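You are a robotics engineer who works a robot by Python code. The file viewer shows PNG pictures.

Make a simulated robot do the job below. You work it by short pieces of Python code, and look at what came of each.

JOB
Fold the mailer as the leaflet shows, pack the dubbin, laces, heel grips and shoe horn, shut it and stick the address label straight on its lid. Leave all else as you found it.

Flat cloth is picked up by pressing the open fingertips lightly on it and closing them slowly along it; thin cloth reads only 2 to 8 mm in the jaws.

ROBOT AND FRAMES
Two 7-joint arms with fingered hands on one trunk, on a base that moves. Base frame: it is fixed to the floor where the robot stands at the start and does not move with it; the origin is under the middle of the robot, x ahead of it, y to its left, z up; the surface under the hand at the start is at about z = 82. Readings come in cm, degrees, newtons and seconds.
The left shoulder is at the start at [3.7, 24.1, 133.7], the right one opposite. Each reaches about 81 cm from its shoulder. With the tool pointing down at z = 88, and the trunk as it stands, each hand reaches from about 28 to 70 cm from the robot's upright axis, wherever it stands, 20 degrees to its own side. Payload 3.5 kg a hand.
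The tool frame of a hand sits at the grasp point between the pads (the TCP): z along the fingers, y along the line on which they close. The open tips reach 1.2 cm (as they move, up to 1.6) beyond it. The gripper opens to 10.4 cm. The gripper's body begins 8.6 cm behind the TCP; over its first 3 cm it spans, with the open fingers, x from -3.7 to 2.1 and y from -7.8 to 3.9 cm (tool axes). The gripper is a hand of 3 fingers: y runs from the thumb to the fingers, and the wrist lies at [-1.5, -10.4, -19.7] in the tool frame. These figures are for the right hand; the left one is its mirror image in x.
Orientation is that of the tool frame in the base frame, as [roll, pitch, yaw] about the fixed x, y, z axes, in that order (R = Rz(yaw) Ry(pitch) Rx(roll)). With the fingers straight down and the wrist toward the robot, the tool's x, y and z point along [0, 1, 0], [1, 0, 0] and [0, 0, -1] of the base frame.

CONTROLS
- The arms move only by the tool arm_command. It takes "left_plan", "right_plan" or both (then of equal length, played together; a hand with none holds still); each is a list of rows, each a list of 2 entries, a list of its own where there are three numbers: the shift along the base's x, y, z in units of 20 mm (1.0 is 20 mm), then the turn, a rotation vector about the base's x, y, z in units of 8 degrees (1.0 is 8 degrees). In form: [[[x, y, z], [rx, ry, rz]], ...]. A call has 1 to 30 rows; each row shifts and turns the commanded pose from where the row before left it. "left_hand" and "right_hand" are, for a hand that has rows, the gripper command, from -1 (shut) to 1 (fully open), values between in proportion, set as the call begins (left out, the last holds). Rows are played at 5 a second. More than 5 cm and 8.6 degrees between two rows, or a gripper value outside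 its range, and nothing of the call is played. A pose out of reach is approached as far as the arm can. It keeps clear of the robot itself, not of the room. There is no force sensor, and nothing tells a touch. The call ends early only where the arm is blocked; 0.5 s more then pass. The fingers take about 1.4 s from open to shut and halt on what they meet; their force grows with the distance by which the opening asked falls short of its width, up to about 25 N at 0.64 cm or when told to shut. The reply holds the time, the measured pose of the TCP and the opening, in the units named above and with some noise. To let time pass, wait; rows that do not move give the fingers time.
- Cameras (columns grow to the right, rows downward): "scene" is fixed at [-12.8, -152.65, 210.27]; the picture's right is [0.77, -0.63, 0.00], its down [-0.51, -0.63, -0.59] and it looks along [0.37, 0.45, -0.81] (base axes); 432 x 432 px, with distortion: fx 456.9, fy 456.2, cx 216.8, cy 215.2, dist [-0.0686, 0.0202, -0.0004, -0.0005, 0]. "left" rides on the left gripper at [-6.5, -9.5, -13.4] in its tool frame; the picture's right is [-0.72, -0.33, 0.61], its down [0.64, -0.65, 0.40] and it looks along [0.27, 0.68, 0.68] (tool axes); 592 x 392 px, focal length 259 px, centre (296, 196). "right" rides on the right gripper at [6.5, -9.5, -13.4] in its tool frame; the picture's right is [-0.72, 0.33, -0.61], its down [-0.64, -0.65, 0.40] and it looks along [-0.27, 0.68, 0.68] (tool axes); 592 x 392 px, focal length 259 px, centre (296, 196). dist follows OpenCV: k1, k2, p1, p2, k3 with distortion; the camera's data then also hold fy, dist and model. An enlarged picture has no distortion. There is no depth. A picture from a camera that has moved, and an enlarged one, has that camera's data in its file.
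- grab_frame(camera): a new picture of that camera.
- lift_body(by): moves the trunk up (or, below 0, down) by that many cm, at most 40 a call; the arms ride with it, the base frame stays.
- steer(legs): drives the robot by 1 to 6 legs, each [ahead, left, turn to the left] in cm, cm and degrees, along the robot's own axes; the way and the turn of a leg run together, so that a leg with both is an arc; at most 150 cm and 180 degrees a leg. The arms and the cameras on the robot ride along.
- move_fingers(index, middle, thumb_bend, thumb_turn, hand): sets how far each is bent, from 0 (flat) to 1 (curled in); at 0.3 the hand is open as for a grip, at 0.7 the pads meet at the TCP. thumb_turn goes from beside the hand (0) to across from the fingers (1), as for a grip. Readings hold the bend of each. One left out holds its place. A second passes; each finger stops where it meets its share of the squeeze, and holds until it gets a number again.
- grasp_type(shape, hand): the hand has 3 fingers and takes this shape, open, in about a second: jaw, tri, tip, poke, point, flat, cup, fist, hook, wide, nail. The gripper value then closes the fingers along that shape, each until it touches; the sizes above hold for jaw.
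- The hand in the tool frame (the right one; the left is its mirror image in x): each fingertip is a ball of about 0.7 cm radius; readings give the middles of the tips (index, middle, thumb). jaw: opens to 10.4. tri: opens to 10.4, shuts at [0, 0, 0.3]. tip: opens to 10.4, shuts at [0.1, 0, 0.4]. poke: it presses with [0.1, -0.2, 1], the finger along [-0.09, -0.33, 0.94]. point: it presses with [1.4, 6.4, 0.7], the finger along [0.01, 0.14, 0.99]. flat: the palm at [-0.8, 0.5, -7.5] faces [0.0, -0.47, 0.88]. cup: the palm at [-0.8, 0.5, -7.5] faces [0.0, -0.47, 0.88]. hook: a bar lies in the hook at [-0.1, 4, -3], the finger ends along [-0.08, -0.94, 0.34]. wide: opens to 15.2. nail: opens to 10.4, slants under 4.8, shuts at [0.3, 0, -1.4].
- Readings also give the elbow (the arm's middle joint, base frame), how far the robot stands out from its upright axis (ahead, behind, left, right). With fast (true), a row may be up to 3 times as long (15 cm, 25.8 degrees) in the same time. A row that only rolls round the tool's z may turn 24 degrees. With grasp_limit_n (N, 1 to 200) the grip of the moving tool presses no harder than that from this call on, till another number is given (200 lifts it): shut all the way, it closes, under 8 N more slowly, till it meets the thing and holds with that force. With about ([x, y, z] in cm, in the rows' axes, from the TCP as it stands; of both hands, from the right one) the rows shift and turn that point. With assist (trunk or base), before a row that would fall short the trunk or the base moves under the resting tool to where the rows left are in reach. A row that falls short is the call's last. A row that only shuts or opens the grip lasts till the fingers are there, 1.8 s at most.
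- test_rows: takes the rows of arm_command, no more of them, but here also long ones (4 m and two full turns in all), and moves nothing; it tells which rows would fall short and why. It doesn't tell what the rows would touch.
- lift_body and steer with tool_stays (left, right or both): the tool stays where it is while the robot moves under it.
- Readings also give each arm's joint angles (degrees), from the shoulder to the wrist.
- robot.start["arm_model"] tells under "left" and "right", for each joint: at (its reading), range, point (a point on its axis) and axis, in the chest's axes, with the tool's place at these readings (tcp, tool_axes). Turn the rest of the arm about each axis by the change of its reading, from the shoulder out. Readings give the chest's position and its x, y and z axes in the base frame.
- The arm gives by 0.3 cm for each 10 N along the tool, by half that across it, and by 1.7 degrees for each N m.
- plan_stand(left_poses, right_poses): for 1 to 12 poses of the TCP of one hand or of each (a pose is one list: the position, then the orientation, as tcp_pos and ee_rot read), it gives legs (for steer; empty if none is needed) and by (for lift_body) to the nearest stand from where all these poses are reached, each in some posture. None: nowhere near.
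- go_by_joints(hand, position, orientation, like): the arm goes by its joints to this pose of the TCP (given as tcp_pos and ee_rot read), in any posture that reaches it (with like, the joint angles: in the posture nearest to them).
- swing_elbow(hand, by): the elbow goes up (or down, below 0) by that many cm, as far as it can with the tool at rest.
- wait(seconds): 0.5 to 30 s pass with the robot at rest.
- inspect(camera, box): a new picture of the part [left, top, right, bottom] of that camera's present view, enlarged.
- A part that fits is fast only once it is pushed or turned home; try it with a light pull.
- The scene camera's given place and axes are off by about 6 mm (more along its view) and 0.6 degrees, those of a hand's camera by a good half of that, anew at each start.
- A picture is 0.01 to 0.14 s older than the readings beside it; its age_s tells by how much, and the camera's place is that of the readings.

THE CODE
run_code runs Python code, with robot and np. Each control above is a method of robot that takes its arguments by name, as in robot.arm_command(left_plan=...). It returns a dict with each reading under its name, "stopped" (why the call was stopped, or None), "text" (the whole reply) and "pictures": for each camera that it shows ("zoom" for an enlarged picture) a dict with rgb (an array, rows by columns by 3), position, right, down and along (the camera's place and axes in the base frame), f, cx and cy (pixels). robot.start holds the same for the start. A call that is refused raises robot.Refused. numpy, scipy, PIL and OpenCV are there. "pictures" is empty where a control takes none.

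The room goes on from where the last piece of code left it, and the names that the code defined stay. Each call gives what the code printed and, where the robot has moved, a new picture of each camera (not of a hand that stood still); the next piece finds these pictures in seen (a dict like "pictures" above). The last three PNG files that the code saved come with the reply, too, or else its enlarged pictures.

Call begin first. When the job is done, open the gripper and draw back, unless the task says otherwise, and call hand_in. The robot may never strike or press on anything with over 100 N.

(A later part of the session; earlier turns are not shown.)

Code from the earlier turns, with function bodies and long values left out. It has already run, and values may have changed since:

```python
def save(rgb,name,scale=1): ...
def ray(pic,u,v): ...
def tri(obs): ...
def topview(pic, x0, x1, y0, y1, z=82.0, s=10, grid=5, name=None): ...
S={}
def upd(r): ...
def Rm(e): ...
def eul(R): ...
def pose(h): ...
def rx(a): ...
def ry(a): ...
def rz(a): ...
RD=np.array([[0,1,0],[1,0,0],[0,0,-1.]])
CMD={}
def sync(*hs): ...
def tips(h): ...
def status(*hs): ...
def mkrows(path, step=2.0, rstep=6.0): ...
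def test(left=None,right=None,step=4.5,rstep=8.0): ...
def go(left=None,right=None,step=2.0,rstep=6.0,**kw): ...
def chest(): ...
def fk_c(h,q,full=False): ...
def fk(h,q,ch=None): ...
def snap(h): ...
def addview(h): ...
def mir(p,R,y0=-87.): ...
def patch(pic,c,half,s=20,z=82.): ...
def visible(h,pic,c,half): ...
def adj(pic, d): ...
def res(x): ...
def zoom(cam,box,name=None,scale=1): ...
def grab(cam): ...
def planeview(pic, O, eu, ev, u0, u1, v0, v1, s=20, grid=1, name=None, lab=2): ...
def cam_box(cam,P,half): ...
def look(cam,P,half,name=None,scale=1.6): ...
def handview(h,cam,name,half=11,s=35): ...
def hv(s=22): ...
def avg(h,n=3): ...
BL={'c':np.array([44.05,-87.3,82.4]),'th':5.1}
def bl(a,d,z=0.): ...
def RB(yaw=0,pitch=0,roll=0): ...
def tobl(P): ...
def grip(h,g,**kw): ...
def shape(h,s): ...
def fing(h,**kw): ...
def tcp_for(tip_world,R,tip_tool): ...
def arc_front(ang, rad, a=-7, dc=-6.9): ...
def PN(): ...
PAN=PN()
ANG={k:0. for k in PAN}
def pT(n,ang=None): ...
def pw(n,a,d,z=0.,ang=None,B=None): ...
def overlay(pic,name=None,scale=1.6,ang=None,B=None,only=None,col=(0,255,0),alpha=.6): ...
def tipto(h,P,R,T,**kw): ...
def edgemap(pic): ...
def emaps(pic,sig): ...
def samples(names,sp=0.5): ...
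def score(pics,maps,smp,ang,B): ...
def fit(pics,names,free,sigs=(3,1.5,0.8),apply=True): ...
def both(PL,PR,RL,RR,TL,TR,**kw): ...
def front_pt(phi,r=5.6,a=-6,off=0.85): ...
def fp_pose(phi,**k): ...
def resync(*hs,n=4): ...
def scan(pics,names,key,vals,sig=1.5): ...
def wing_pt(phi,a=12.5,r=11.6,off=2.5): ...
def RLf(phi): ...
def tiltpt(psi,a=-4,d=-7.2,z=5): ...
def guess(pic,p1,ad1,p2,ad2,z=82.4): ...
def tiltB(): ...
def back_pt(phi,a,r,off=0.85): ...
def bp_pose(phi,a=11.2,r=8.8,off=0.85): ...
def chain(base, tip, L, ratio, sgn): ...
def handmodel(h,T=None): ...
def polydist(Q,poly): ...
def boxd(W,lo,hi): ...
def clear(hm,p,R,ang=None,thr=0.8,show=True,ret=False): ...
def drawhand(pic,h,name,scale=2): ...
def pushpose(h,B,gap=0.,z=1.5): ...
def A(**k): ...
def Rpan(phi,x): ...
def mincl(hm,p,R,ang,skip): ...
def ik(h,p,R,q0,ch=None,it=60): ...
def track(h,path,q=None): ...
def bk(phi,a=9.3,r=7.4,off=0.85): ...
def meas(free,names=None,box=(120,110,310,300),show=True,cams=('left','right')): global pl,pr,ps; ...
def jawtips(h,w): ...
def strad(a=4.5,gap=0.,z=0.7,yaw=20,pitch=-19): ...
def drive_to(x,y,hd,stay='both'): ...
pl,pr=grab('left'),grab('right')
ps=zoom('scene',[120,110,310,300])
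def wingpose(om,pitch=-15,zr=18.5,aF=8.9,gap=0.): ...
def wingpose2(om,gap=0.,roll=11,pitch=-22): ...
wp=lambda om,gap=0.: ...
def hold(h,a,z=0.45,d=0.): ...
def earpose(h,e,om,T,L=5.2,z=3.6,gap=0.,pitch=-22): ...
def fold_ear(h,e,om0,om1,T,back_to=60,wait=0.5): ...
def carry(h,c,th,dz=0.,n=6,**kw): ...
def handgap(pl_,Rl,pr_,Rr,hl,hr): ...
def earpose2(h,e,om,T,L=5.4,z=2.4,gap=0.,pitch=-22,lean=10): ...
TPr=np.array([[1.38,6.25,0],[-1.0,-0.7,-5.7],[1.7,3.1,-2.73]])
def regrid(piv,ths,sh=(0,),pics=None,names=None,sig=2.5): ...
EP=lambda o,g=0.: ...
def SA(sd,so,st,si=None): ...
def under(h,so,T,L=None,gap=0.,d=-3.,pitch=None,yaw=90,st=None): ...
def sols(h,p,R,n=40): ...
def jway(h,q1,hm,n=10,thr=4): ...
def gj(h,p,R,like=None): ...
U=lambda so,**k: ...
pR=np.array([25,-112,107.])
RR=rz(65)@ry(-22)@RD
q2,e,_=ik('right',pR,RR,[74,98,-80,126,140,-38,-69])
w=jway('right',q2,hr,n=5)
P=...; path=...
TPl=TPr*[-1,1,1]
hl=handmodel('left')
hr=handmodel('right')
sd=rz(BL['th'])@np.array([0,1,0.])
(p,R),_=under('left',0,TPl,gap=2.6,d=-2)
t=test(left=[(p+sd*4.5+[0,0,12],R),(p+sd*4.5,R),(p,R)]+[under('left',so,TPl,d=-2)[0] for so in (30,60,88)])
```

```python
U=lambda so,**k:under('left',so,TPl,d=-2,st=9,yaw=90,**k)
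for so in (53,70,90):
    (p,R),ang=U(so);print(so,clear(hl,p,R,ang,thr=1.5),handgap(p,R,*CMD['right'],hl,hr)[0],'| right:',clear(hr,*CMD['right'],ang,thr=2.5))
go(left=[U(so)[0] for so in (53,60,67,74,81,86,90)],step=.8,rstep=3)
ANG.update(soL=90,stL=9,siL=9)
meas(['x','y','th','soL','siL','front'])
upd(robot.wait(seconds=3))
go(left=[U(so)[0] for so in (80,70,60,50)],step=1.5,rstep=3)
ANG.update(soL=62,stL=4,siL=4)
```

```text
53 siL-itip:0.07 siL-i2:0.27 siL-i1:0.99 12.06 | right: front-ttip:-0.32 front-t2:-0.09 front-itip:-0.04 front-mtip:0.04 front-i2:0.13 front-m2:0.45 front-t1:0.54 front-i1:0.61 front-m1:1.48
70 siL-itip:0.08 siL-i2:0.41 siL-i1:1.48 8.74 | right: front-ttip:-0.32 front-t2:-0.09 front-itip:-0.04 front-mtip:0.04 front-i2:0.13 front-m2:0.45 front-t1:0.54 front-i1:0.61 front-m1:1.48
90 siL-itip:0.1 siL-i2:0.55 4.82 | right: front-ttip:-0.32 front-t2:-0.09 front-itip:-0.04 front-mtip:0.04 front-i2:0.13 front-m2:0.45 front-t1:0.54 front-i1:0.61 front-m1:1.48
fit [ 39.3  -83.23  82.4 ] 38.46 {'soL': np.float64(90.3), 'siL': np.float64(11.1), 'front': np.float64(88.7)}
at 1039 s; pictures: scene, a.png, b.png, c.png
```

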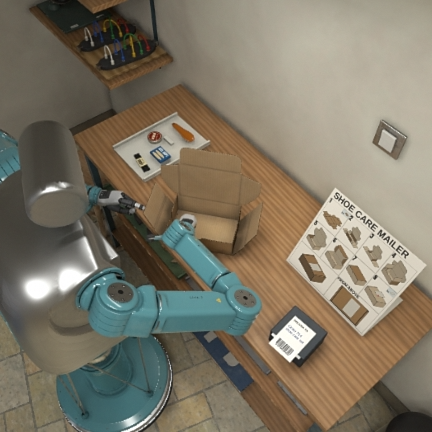

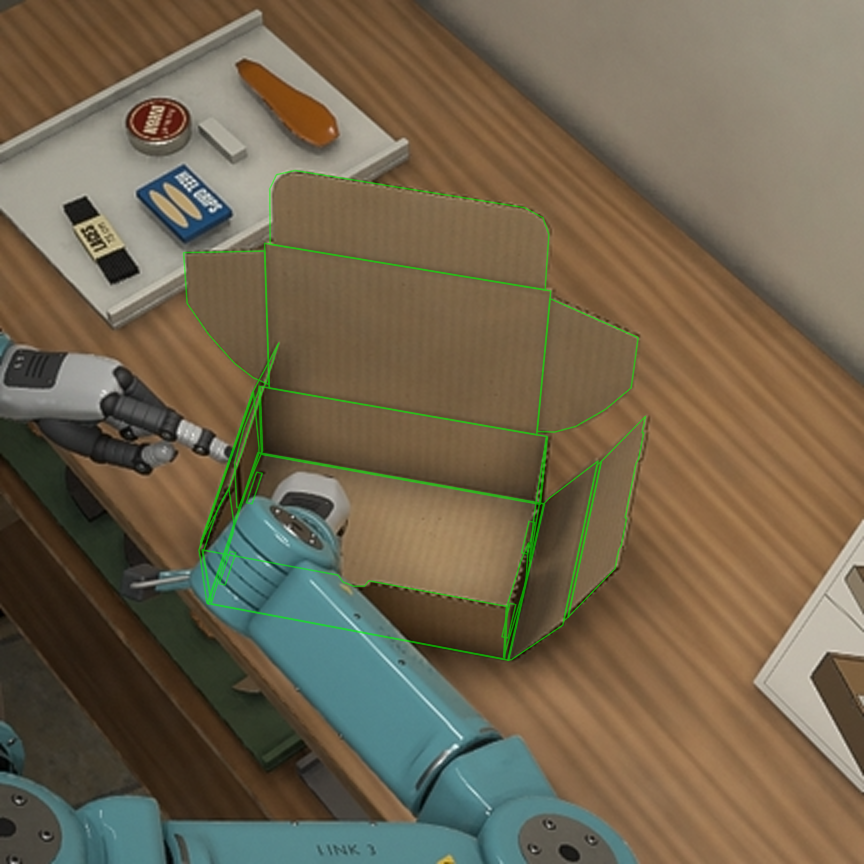

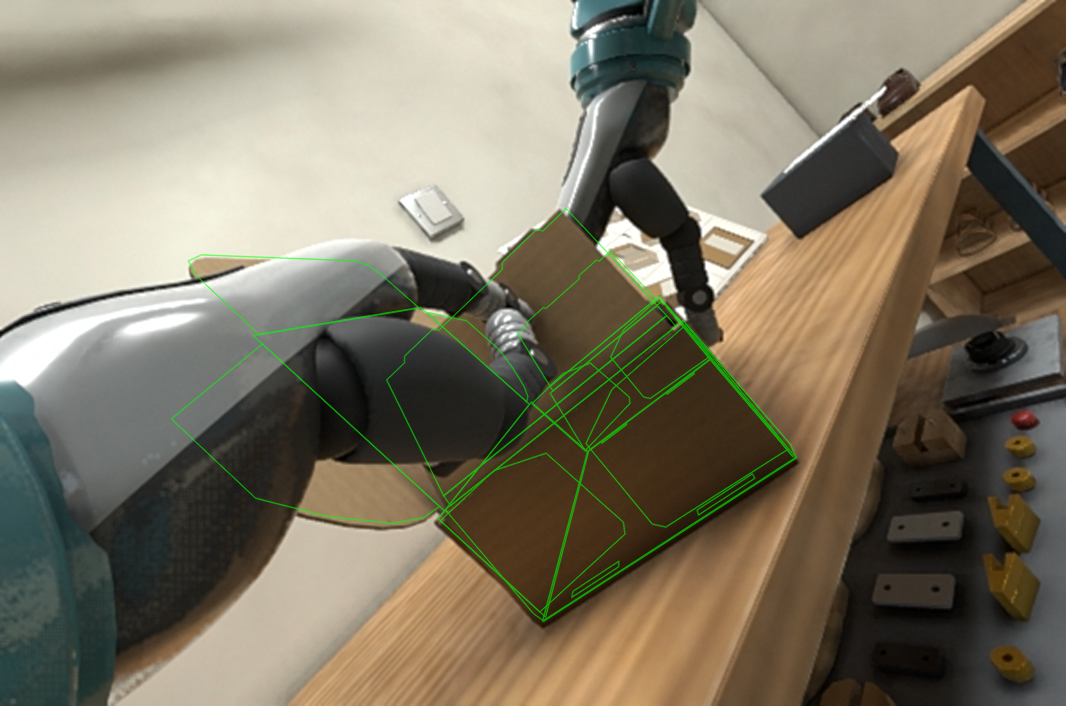

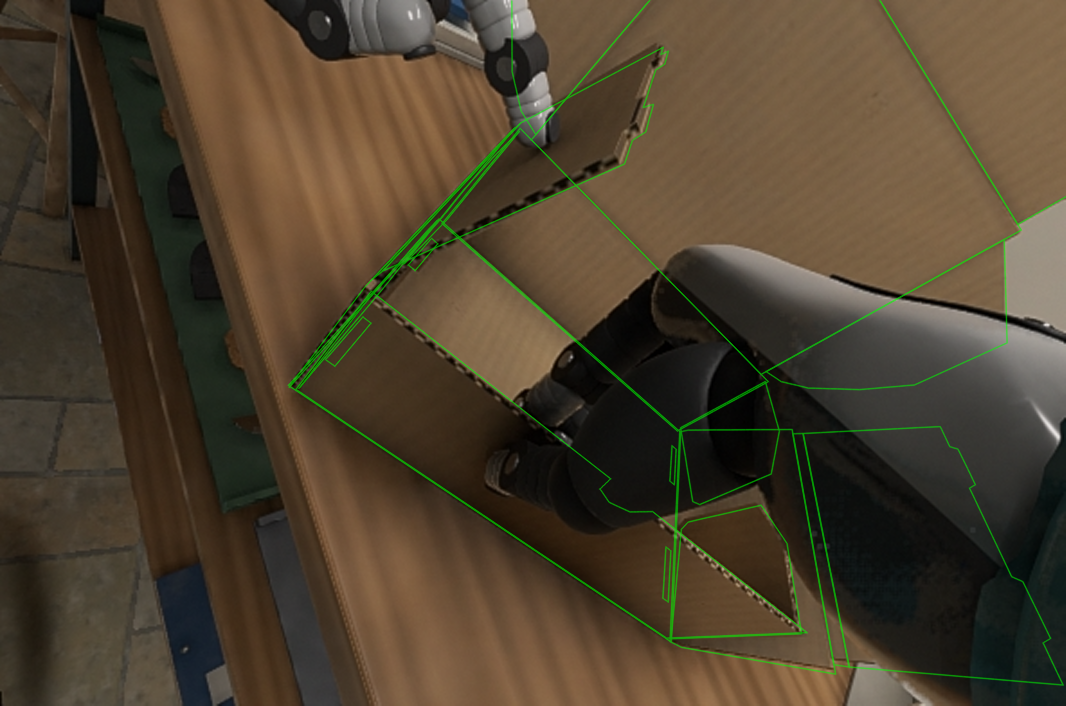

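```python
p,R=CMD['left'];go(left=(p+sd*5+[0,0,8],R))
p,R=CMD['right'];go(right=(p+[0,0,0.4],R))
grip('right',-0.4);upd(robot.wait(seconds=1))
R=RB(0,-2);P=pw('front',-4.0,-7.1-5.3,-0.07)
go(right=(P,R),step=1.5)
grip('right',-1);upd(robot.wait(seconds=1.5))
go(right=(P+[0,0,-0.5],R))
shape('left','jaw')
meas(['x','y','th','soL','siL','front','back'],show=False);overlay(ps,'a.png',2)
print(avg('right',2)[0]-CMD['right'][0])
def rollpose(h,psi,so=90.,L=5.0,zt=None,pmax=38,gap=0.,tg=0.,d=0.):
    s=1 if h=='left' else -1;k='L' if s>0 else 'R'
    ang=SA(k,so,psi/2)
    zt=np.interp(psi,[90,135,180],[4.3,4.0,2.4]) if zt is None else zt
    F=tobl(pw('si'+k,s*(19.25+L),d,-0.85-gap,ang));T=tobl(pw('so'+k,s*(11.3+zt),d,-0.85-tg,ang))
    f=np.array([s*F[0],F[2]]);t=np.array([s*T[0],T[2]]);v=f-t;D=np.linalg.norm(v);pit=np.degrees(np.arctan2(v[1],-v[0]))
    if pit>pmax:
        pit=pmax;D=min(10.4,max(D,(t[0]+0.3-f[0])/np.cos(np.radians(pit))));v=D*np.array([-np.cos(np.radians(pit)),np.sin(np.radians(pit))])
    R=RB(-s*90,-pit);w=D-1.5
    p=bl(F[0],d,F[2])-R@np.array([0,D/2,0.35])
    return p,R,w,pit,ang
def jawT(h,w): 
    T=np.array([[0.6,0.7+w/2,0.35],[-1.1,0.7+w/2,0.37],[0,-0.8-w/2,0.27]]);return T*([1,1,1] if h=='right' else [-1,1,1])
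hr=handmodel('right')
for psi,so in [(12,62),(20,90),(45,90),(70,90),(90,90),(110,90),(135,90),(160,90),(180,90)]:
    p,R,w,pit,ang=rollpose('left',psi,so);hm=handmodel('left',jawT('left',w))
    print(psi,tobl(p).round(1),round(w,1),round(pit),clear(hm,p,R,ang,thr=0.6),handgap(p,R,*CMD['right'],hm,hr)[0])
print(test(left=[rollpose('left',psi,so)[:2] for psi,so in [(12,62),(20,90),(45,90),(70,90),(90,90),(110,90),(135,90),(160,90),(180,90)]]))
```

```text
fit [ 39.81 -83.52  82.4 ] 34.97 {'soL': np.float64(60.5), 'siL': np.float64(5.2), 'front': np.float64(87.9), 'back': np.float64(82.5)}
[-0.01  0.11  0.42]
12 [20.8 -0.   9.1] 7.3 38 siL-m2:-0.45 siL-m1:-0.32 siL-i2:0.02 siL-mtip:0.05 siL-itip:0.06 siL-i1:0.11 18.48
20 [13.9 -0.  10.4] 7.3 38 siL-mtip:0.02 siL-itip:0.04 siL-m2:0.23 siL-i2:0.37 11.69
45 [11.7  0.   9.5] 7.2 38 siL-mtip:-0.0 siL-itip:0.02 siL-m2:0.43 siL-i2:0.52 9.7
70 [10.  0.  8.] 6.7 38 siL-mtip:-0.02 siL-itip:-0.01 siL-m2:0.55 siL-i2:0.57 8.5
90 [ 9.2 -0.   6.6] 6.0 34 siL-mtip:-0.03 siL-itip:-0.02 soL-ttip:0.1 soL-t2:0.41 feL-ttip:0.42 siL-i2:0.56 siL-m2:0.57 8.06
110 [9.1 0.  5.7] 5.2 22 siL-mtip:-0.04 siL-itip:-0.02 soL-ttip:0.09 soL-t2:0.36 feL-ttip:0.41 siL-i2:0.54 siL-m2:0.57 beL-ttip:0.6 7.73
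135 [ 9.4 -0.   4.6] 4.0 6 siL-mtip:-0.04 siL-itip:-0.03 soL-ttip:0.07 soL-t2:0.25 feL-ttip:0.39 siL-i2:0.52 feL-t2:0.54 beL-ttip:0.57 siL-m2:0.57 7.52
160 [10.2 -0.   3.3] 2.3 -1 siL-mtip:-0.04 siL-itip:-0.04 soL-ttip:0.06 soL-t2:0.24 feL-ttip:0.36 siL-i2:0.44 beL-ttip:0.49 feL-t2:0.51 soL-t1:0.51 7.68
180 [11.  -0.   2.7] 0.7 -1 siL-mtip:-0.04 siL-itip:-0.04 soL-ttip:0.06 siL-i2:0.23 soL-t2:0.28 feL-ttip:0.35 feL-itip:0.37 beL-mtip:0.37 siL-m2:0.42 8.54
every row is in reach
left fingertips at the last pose, as now bent (base frame): [[36.5, -79.7, 84.8], [37.9, -78.7, 84.6], [30.2, -69.6, 85.0]]
at 1052 s; pictures: scene, right, left, a.png
```

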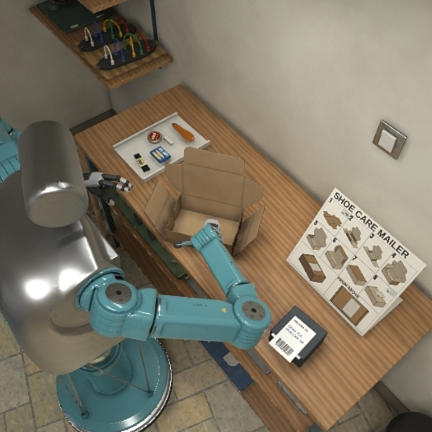

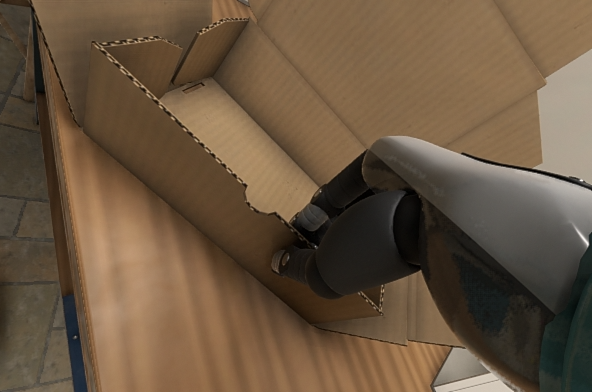

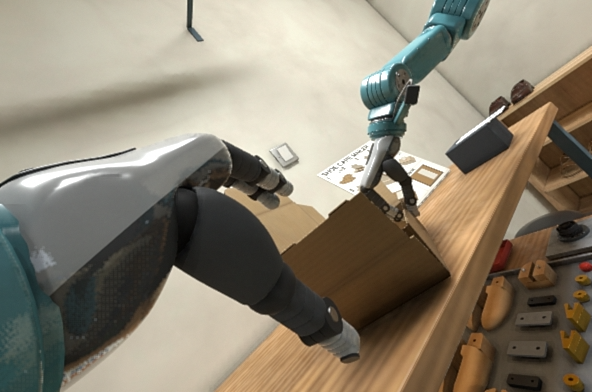

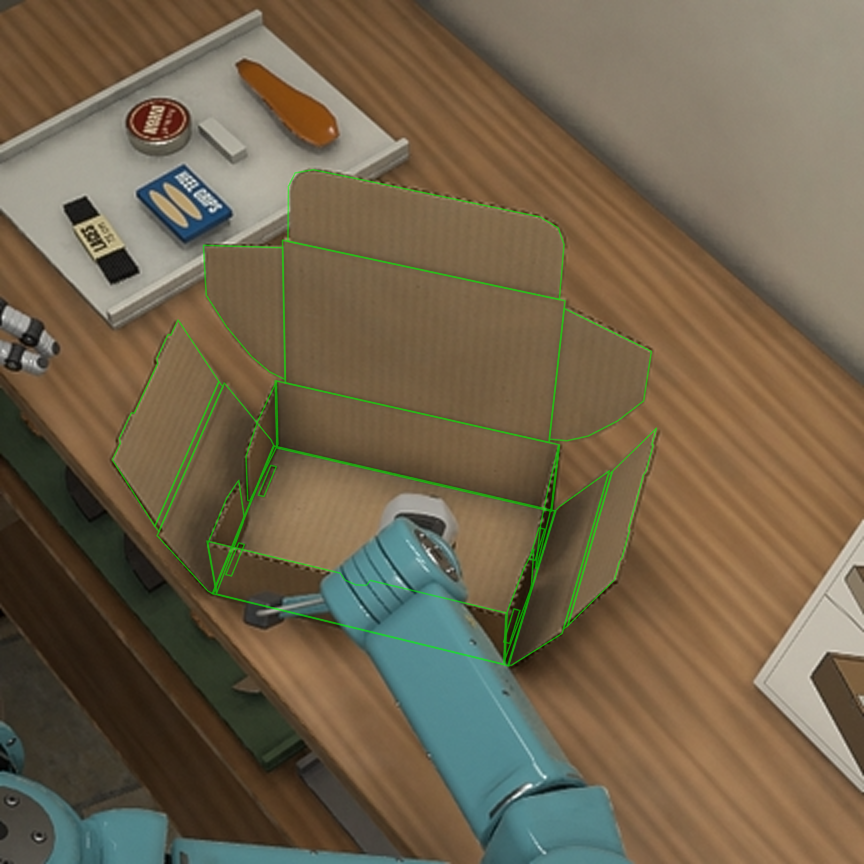

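```python
track('left',[rollpose('left',psi,so)[:2] for psi,so in [(12,62),(20,90),(45,90),(70,90),(90,90),(110,90),(135,90),(160,90),(180,90)]])
G=lambda w:float(np.clip(w/5.2-1,-1,1))
sd=rz(BL['th'])@np.array([0,1,0.])
p,R,w,_,_=rollpose('left',10,60,gap=1.5)
go(left=[(p+sd*3+[0,0,2],R),(p,R)],left_hand=G(7.3),step=2)
go(left=[rollpose('left',psi,so)[:2] for psi,so in [(10,60),(14,70),(18,80),(20,90),(32,91),(45,91)]],step=.8)
for psi in (58,70,80,90):
    p,R,w,pit,ang=rollpose('left',psi,91,tg=0.3)
    go(left=(p,R),left_hand=G(w),step=.6,rstep=2)
ANG.update(soL=90,stL=45,siL=45)
meas(['x','y','th','soL','stL','siL'])
status('left')
```

```text
[ 25.  78. -61. 126.  41.   9.  11.] 0.01 elbow [  1. -31. 114.]
   [ 31.  64. -58. 125.  42.  -5.  11.] 0.02 elbow [  4. -33. 108.]
   [ 33.  59. -59. 122.  41.  -7.  10.] 0.0 elbow [  6. -35. 107.]
   [ 33.  55. -61. 118.  40.  -7.   9.] 0.0 elbow [  7. -36. 105.]
   [ 36.  52. -62. 116.  40. -12.   9.] 0.0 elbow [  8. -37. 105.]
   [ 43.  50. -64. 117.  43. -29.  11.] 0.0 elbow [ 10. -38. 105.]
   [ 52.  44. -68. 115.  49. -50.  12.] 0.0 elbow [ 14. -41. 106.]
   [ 55.  41. -70. 112.  51. -58.  12.] 0.0 elbow [ 16. -42. 106.]
   [ 54.  42. -70. 113.  50. -56.  12.] 0.02 elbow [ 15. -41. 106.]
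fit [ 39.92 -83.65  82.4 ] 34.33 {'soL': np.float64(90.8), 'stL': np.float64(42.1), 'siL': np.float64(46.0)}
left p [ 34.74 -75.95  89.14] err [0.2  0.03 0.13] roterr [-0.62 -0.19 -0.07] w 6.27 bend [0.46, 0.45, 0.46, 0.99] 
   tips [[36.22, -79.09, 90.88], [37.7, -78.17, 90.94], [32.9, -73.38, 86.68]] 
   q [41.1, 53.6, -67.7, 116.6, 33.6, -13.0, 19.0] elbow [8.9, -36.92, 105.63]
at 1062 s; pictures: scene, left, a.png, b.png, c.png
```

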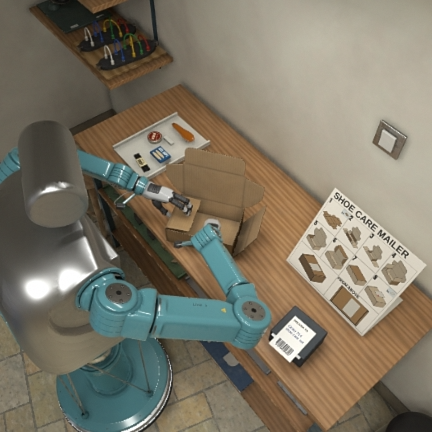

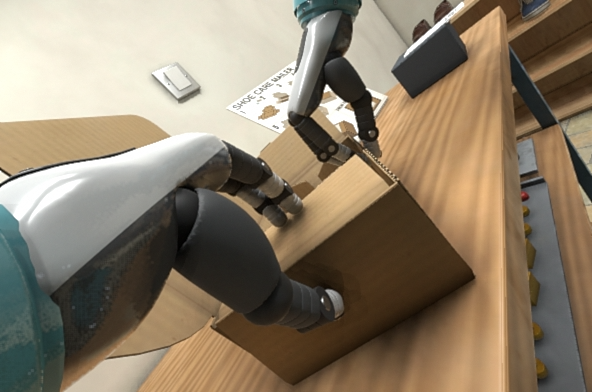

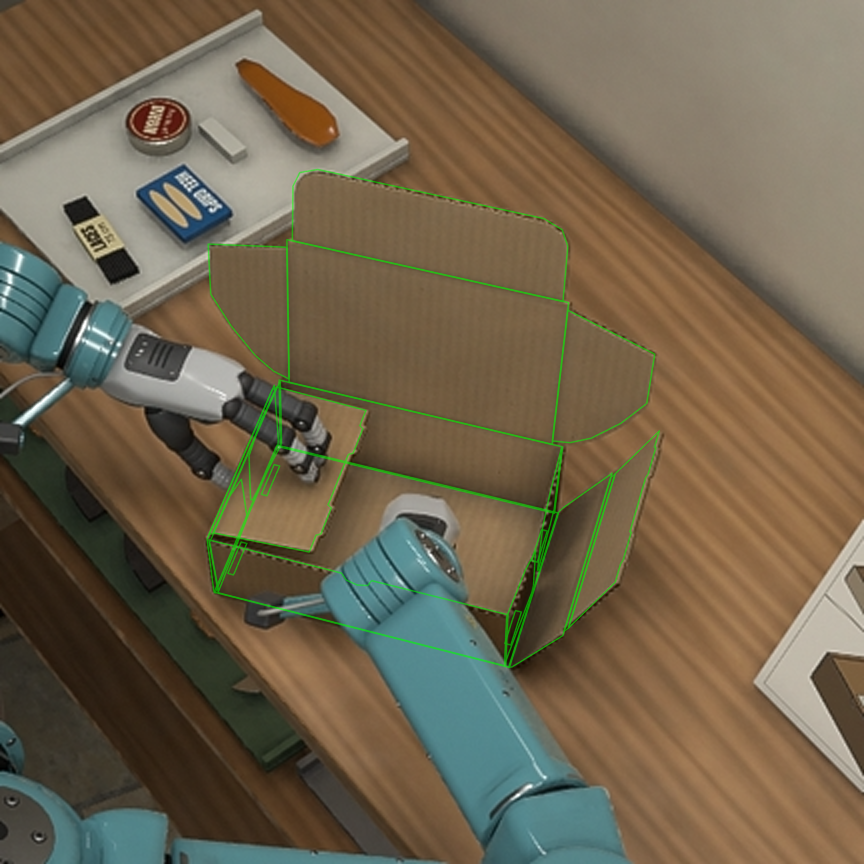

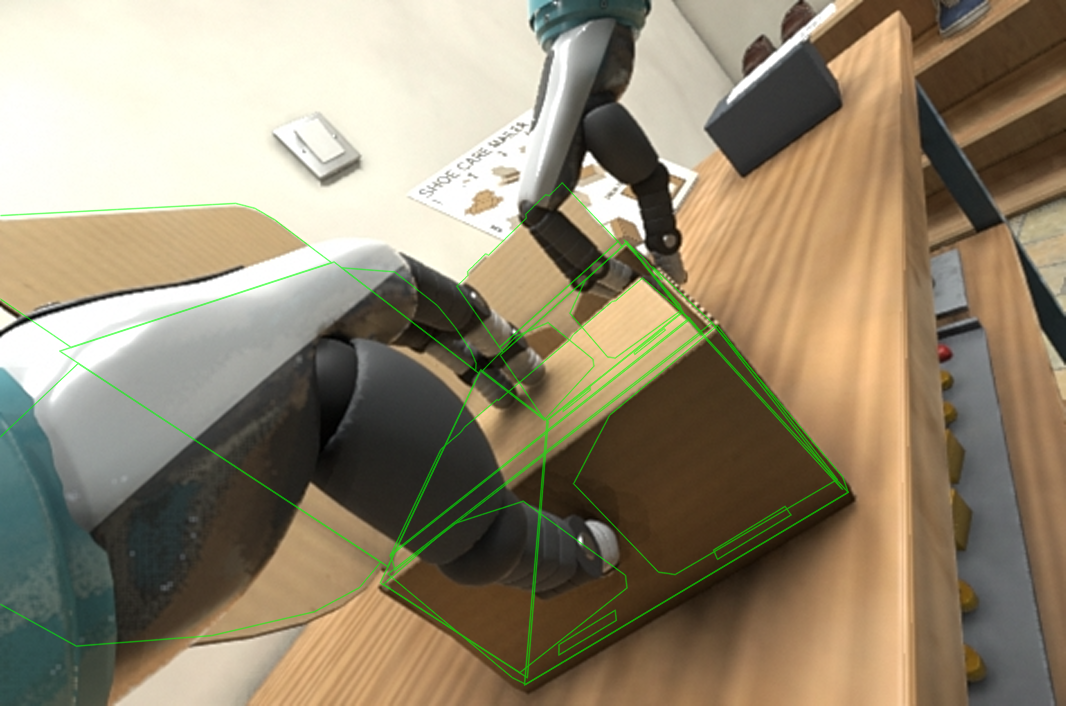

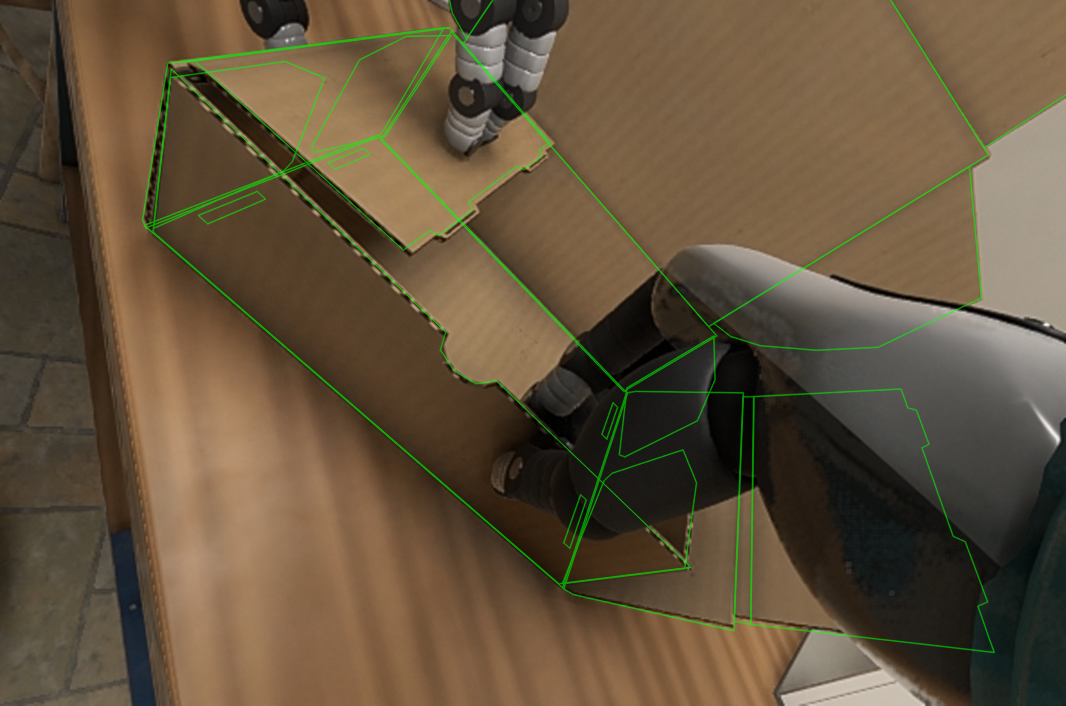

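```python
for psi in (100,110,120,130,140,150,160):
    p,R,w,pit,ang=rollpose('left',psi,90.5,tg=0.0)
    go(left=(p,R),left_hand=G(w),step=.5,rstep=3)
ANG.update(soL=90,stL=78,siL=82)
meas(['x','y','th','soL','stL','siL'],show=False)
overlay(ps,'a.png',2);save(pr['rgb'],'b.png',1.8);overlay(pr,'c.png',1.8)
status('left');print(tobl(tips('left')).round(2))
```

```text
fit [ 39.97 -84.01  82.4 ] 33.43 {'soL': np.float64(87.7), 'stL': np.float64(62.0), 'siL': np.float64(95.6)}
left p [ 34.3  -75.24  85.89] err [0.09 0.04 0.15] roterr [-0.11 -0.07 -0.03] w 2.52 bend [0.63, 0.62, 0.61, 1.0] 
   tips [[34.84, -77.03, 85.57], [36.26, -76.12, 85.56], [33.41, -73.79, 85.74]] 
   q [62.1, 41.7, -78.4, 111.3, 53.5, -53.6, 14.8] elbow [17.16, -41.57, 108.24]
[[ 8.65 -0.43  3.17]
 [ 8.63  1.25  3.16]
 [12.14  0.16  3.34]]
at 1070 s; pictures: scene, left, a.png, b.png, c.png
```

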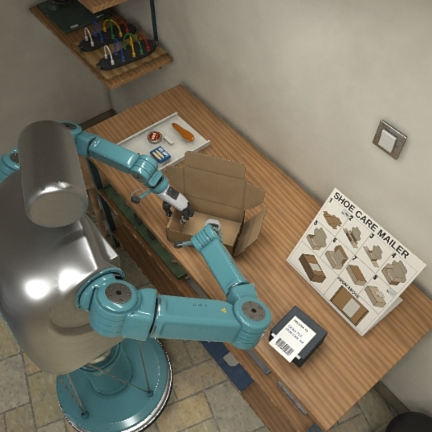

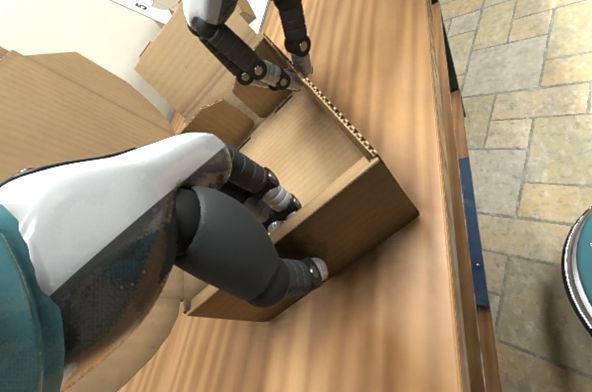

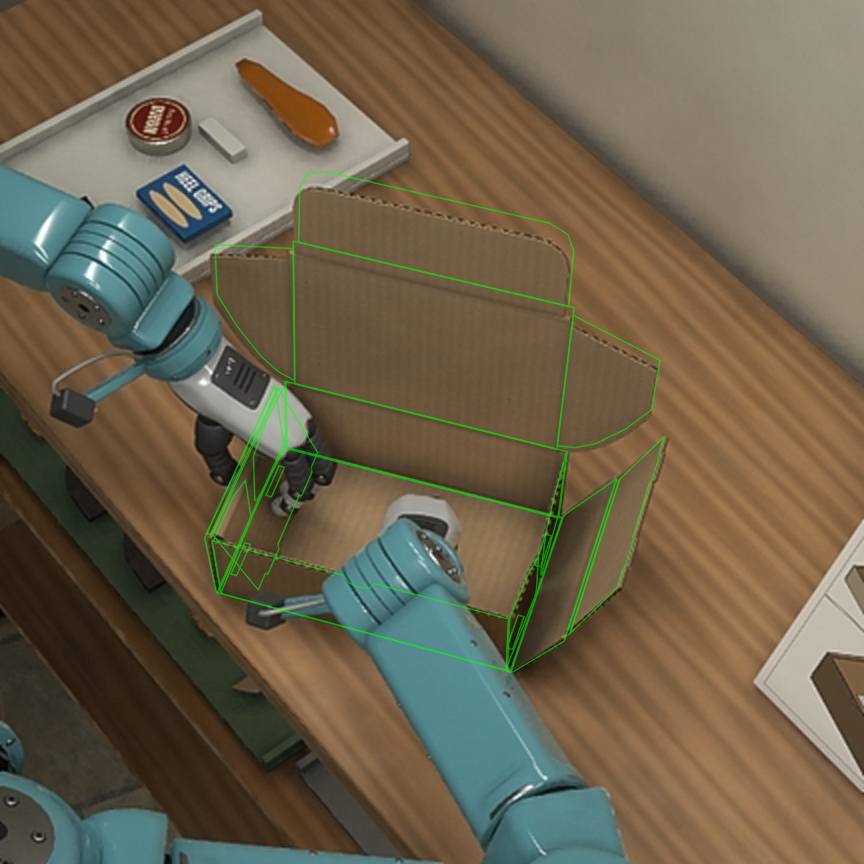

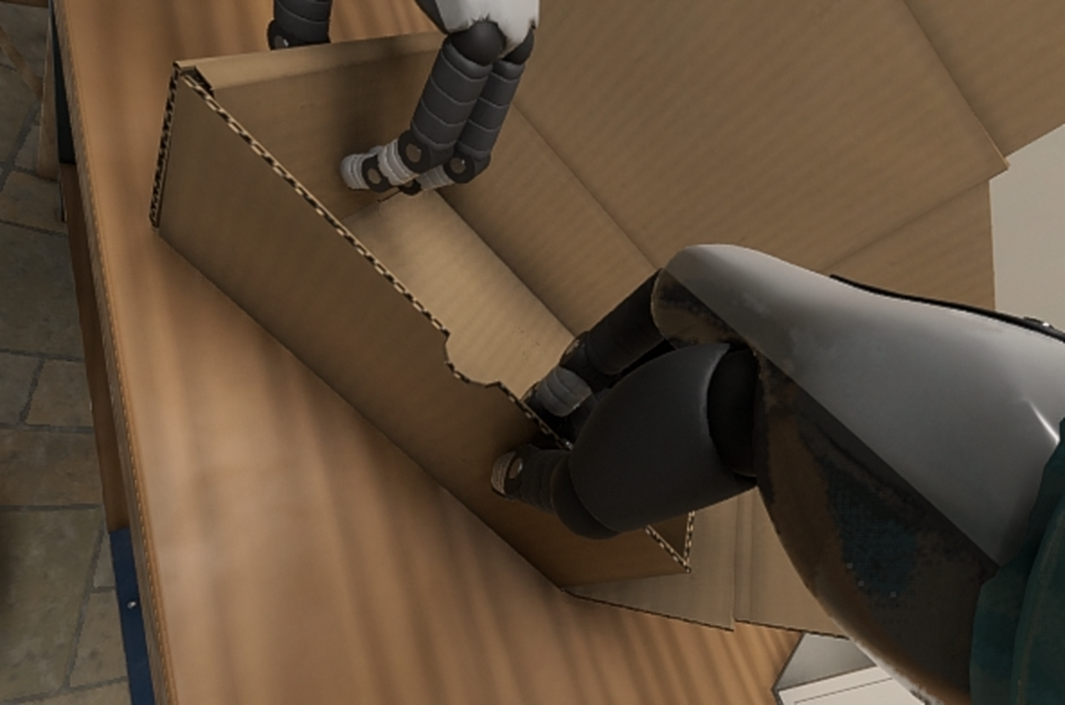

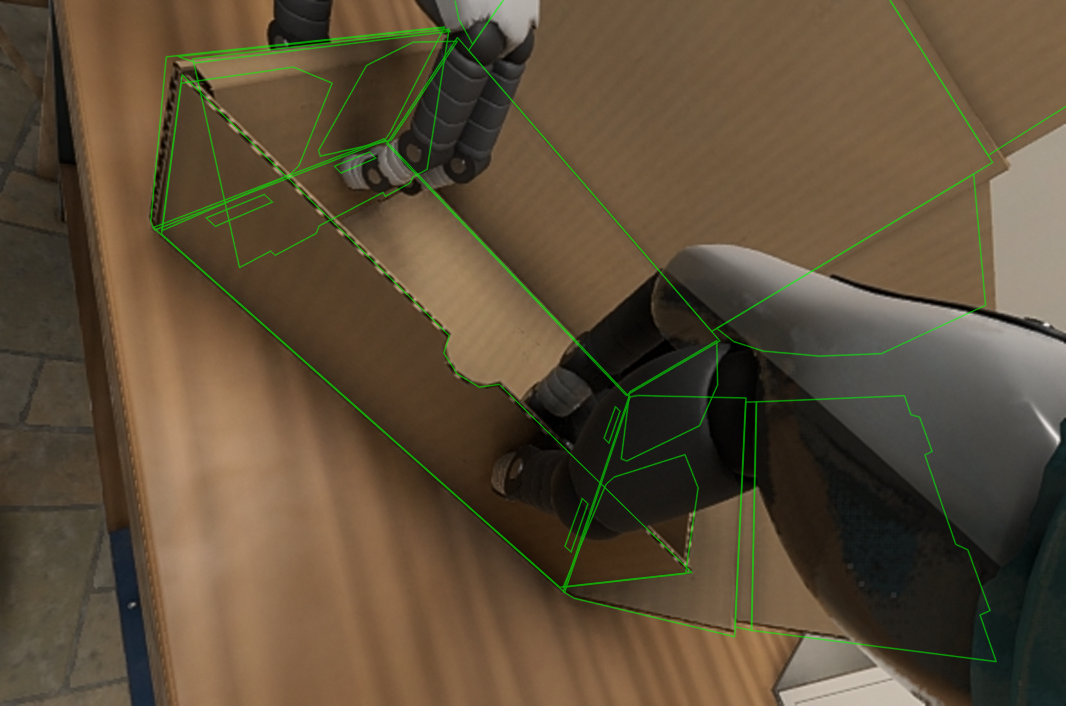

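```python
for psi in (167,174,180):
    p,R,w,pit,ang=rollpose('left',psi,90.5,L=5.3,zt=2.2)
    go(left=(p,R),left_hand=G(w),step=.4,rstep=3)
upd(robot.wait(seconds=1))
print(S['left_width'],tobl(tips('left')).round(2))
look('right',bl(10.5,0,2),6,'a.png',1.7)
grip('left',-1);upd(robot.wait(seconds=1.5))
print(S['left_width'],tobl(tips('left')).round(2))
look('right',bl(10.5,0,2),6,'b.png',1.7)
```

```text
2.16 [[ 8.95 -0.65  2.89]
 [ 8.84  1.13  3.07]
 [12.16 -0.06  3.19]]
2.15 [[ 8.95 -0.66  2.9 ]
 [ 8.79  1.12  3.11]
 [12.17 -0.07  3.2 ]]
at 1075 s; pictures: scene, left, a.png, b.png
```

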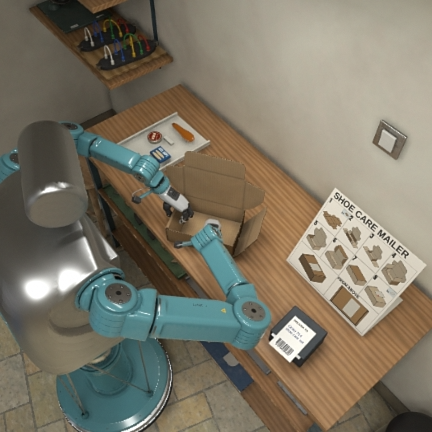

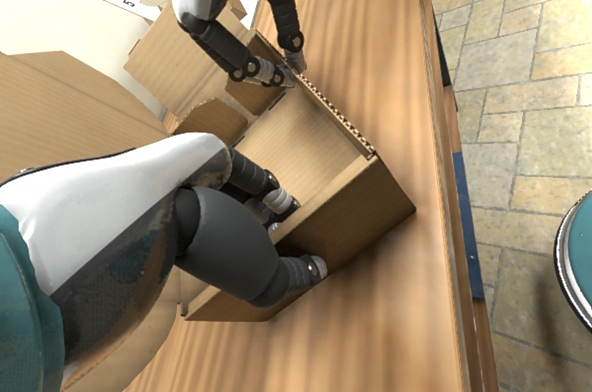

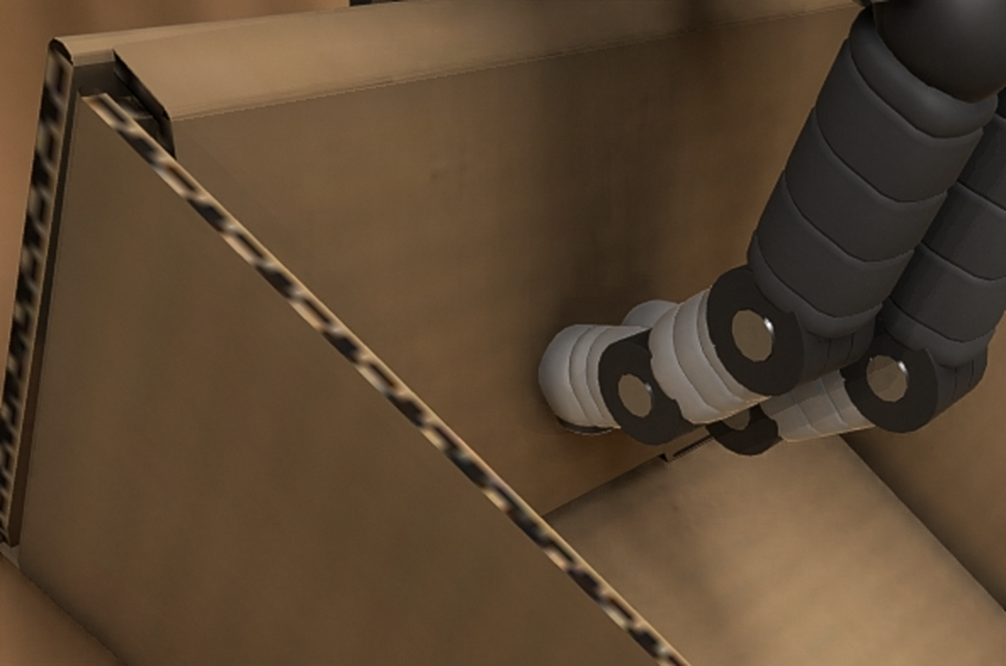

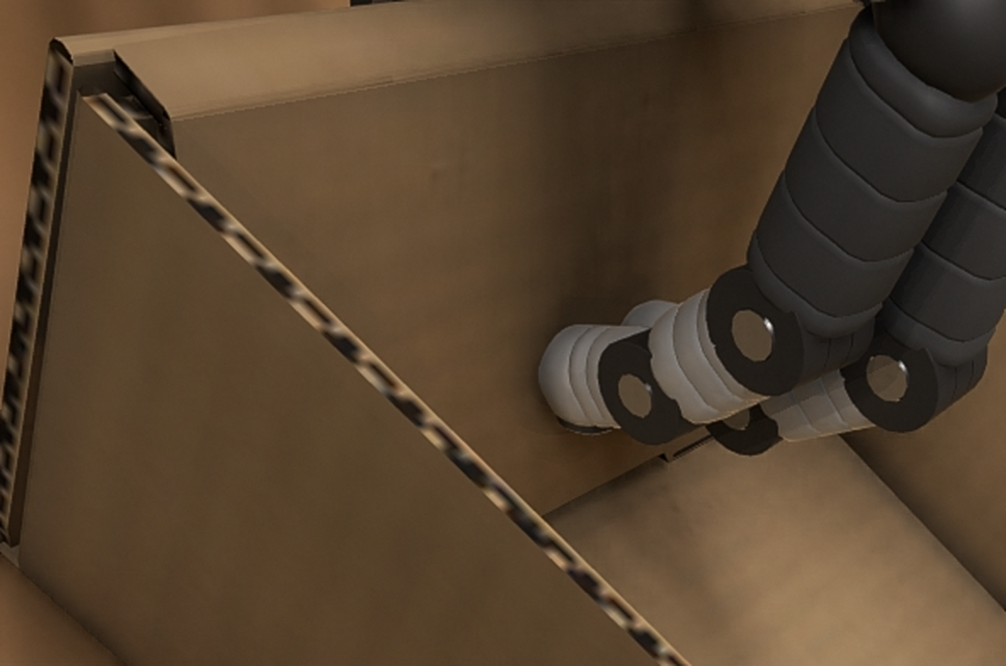

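```python
ea=rz(BL['th'])@np.array([0,1,0.]);ed=rz(BL['th'])@np.array([1,0,0.]);ez=np.array([0,0,1.])
ANG['back']=88
meas(['x','y','th','back','front'],names=['floor','front','back','lid','tuck','wL','wR','soR','siR'],show=False)
ea=rz(BL['th'])@np.array([0,1,0.]);ed=rz(BL['th'])@np.array([1,0,0.])
z1=look('right',bl(10.8,-6.9,7),2.0,None)
planeview(z1,bl(0,-6.9,0),-ea,ez,-12.5,-8.5,5.5,8.5,s=200,grid=.5,name='a.png',lab=.5)
z2=look('left',bl(10.8,-6.9,7),2.0,'b.png',1.6)
z3=look('right',bl(9,3,0),2.5,None)
planeview(z3,bl(0,0,0),-ea,ed,-12,-6,0,7,s=120,grid=.5,name='c.png',lab=1)
```

```text
fit [ 39.94 -84.01  82.4 ] 33.67 {'back': np.float64(85.9), 'front': np.float64(88.8)}
at 1076 s; pictures: scene, a.png, b.png, c.png
```

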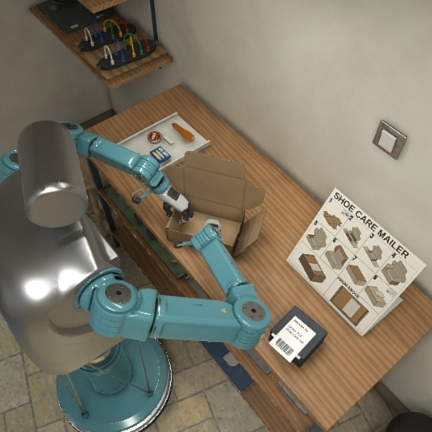

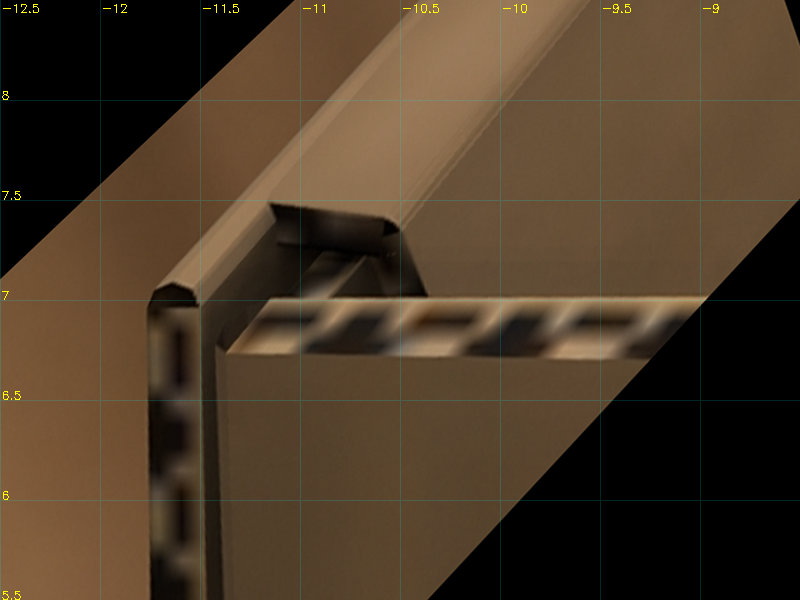

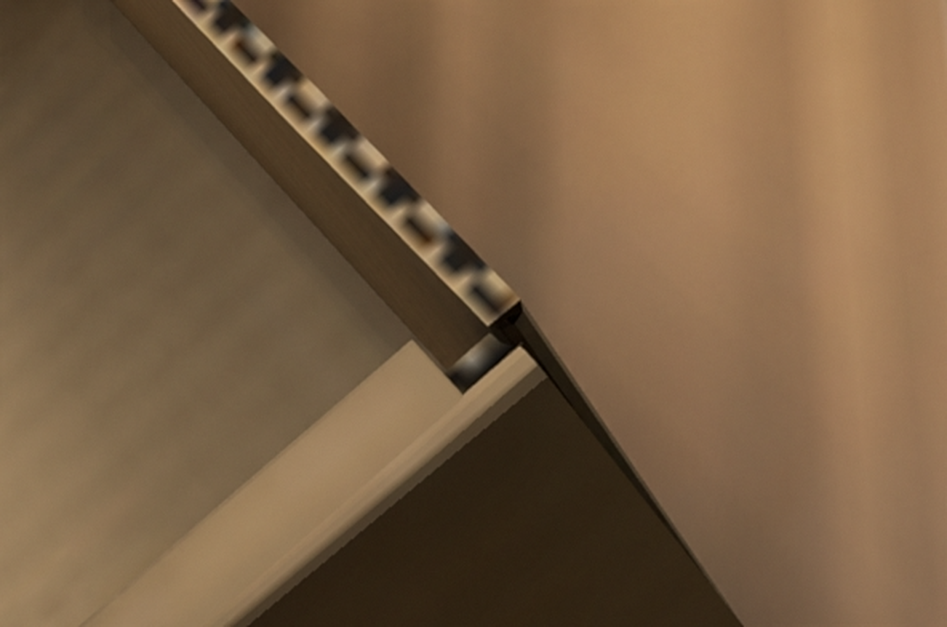

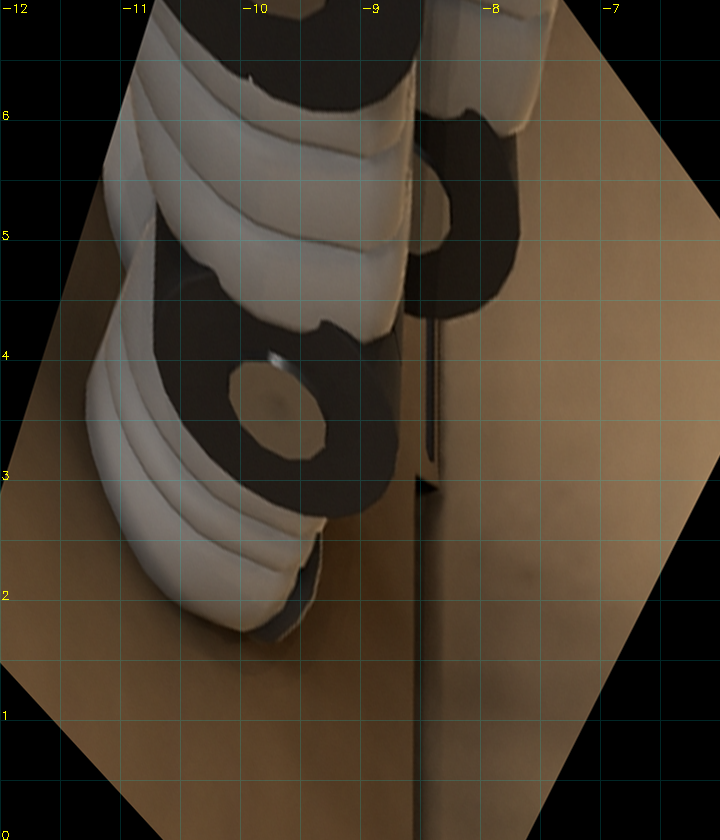

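```python
status('left');a=avg('left',3);print(a)
p,R=CMD['left']
go(left=(p+[0,0,0.8],R),step=.3)
upd(robot.wait(seconds=1))
print(S['left_width'],tobl(tips('left')).round(2),avg('left',2)[0]-CMD['left'][0])
look('right',bl(10.5,0,2),6,'a.png',1.7)
```

```text
left p [ 34.3  -75.32  85.69] err [ 0.37 -0.45  0.89] roterr [-0.93 -1.09 -0.13] w 2.11 bend [0.65, 0.64, 0.62, 1.0] 
   tips [[34.56, -76.96, 85.29], [36.18, -76.06, 85.27], [33.41, -73.93, 85.56]] 
   q [62.7, 40.9, -78.8, 110.4, 54.5, -54.7, 13.4] elbow [17.06, -41.78, 108.56]
(array([ 34.3 , -75.31,  85.69]), array([[-0.69,  1.53,  0.31],
       [ 1.16,  1.67,  0.34],
       [ 0.02, -1.64,  0.22]]), array([-0.93, -1.09, -0.13]))
2.0 [[ 9.05 -0.52  2.9 ]
 [ 9.01  1.22  2.98]
 [12.2   0.04  3.31]] [ 0.15 -0.22  0.21]
at 1080 s; pictures: scene, a.png
```

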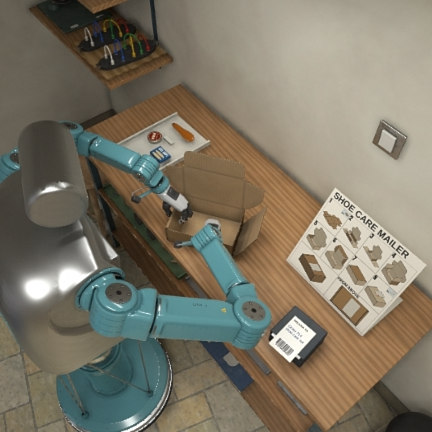

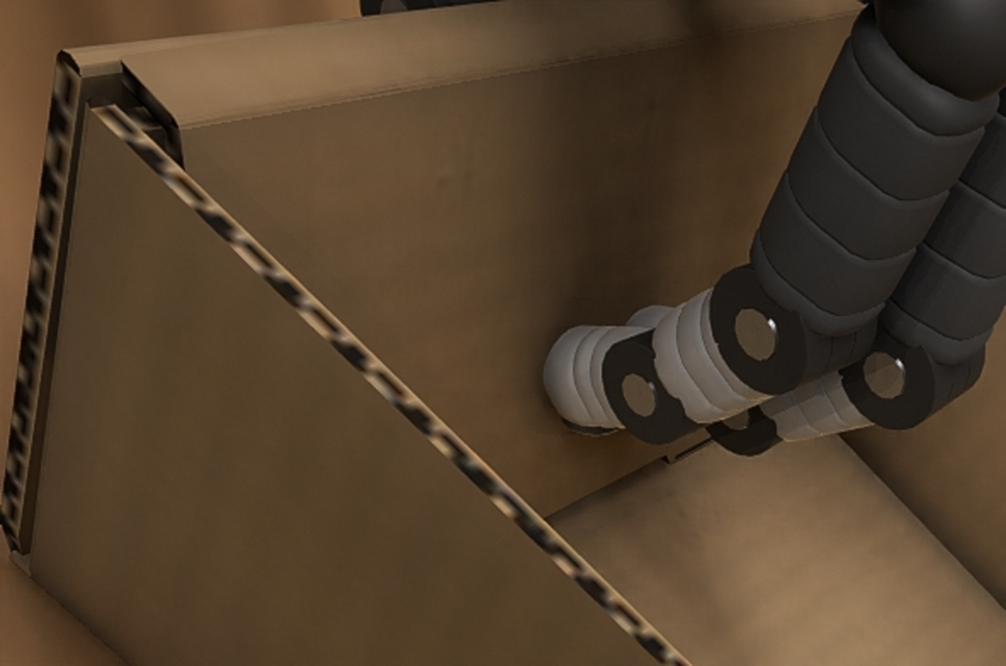

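```python
def tilt_about(h,P,deg,shift=(0,0,0)):
    s=1 if h=='left' else -1
    p,R=CMD[h];Q=rz(BL['th']-s*90)@ry(-deg)@rz(-(BL['th']-s*90))
    return go(**{h:(P+Q@(p-P)+np.array(shift),Q@R)},step=.3,rstep=1.5)
Pt=tips('left')[2]
for i in range(4):
    tilt_about('left',Pt,2.5,shift=[0,0,0.03])
    upd(robot.wait(seconds=.5))
    print(i,S['left_width'],tobl(tips('left')).round(2).tolist(),(pose('left')[0]-CMD['left'][0]).round(2))
    if S['left_width']<0.9: break
look('right',bl(10.5,0,2),6,'a.png',1.7)
```

```text
0 2.02 [[9.21, -0.49, 3.02], [9.27, 1.19, 3.15], [12.24, -0.01, 3.32]] [ 0.07 -0.07  0.19]
1 1.98 [[9.27, -0.47, 3.2], [9.21, 1.22, 3.18], [12.08, 0.04, 3.26]] [ 0.12 -0.09  0.07]
2 1.93 [[9.53, -0.42, 3.14], [9.56, 1.3, 3.16], [12.27, 0.17, 3.15]] [ 0.01  0.16 -0.14]
3 1.87 [[9.64, -0.4, 3.37], [9.33, 1.34, 3.28], [11.99, 0.19, 3.21]] [ 0.12  0.11 -0.15]
at 1085 s; pictures: scene, left, a.png
```

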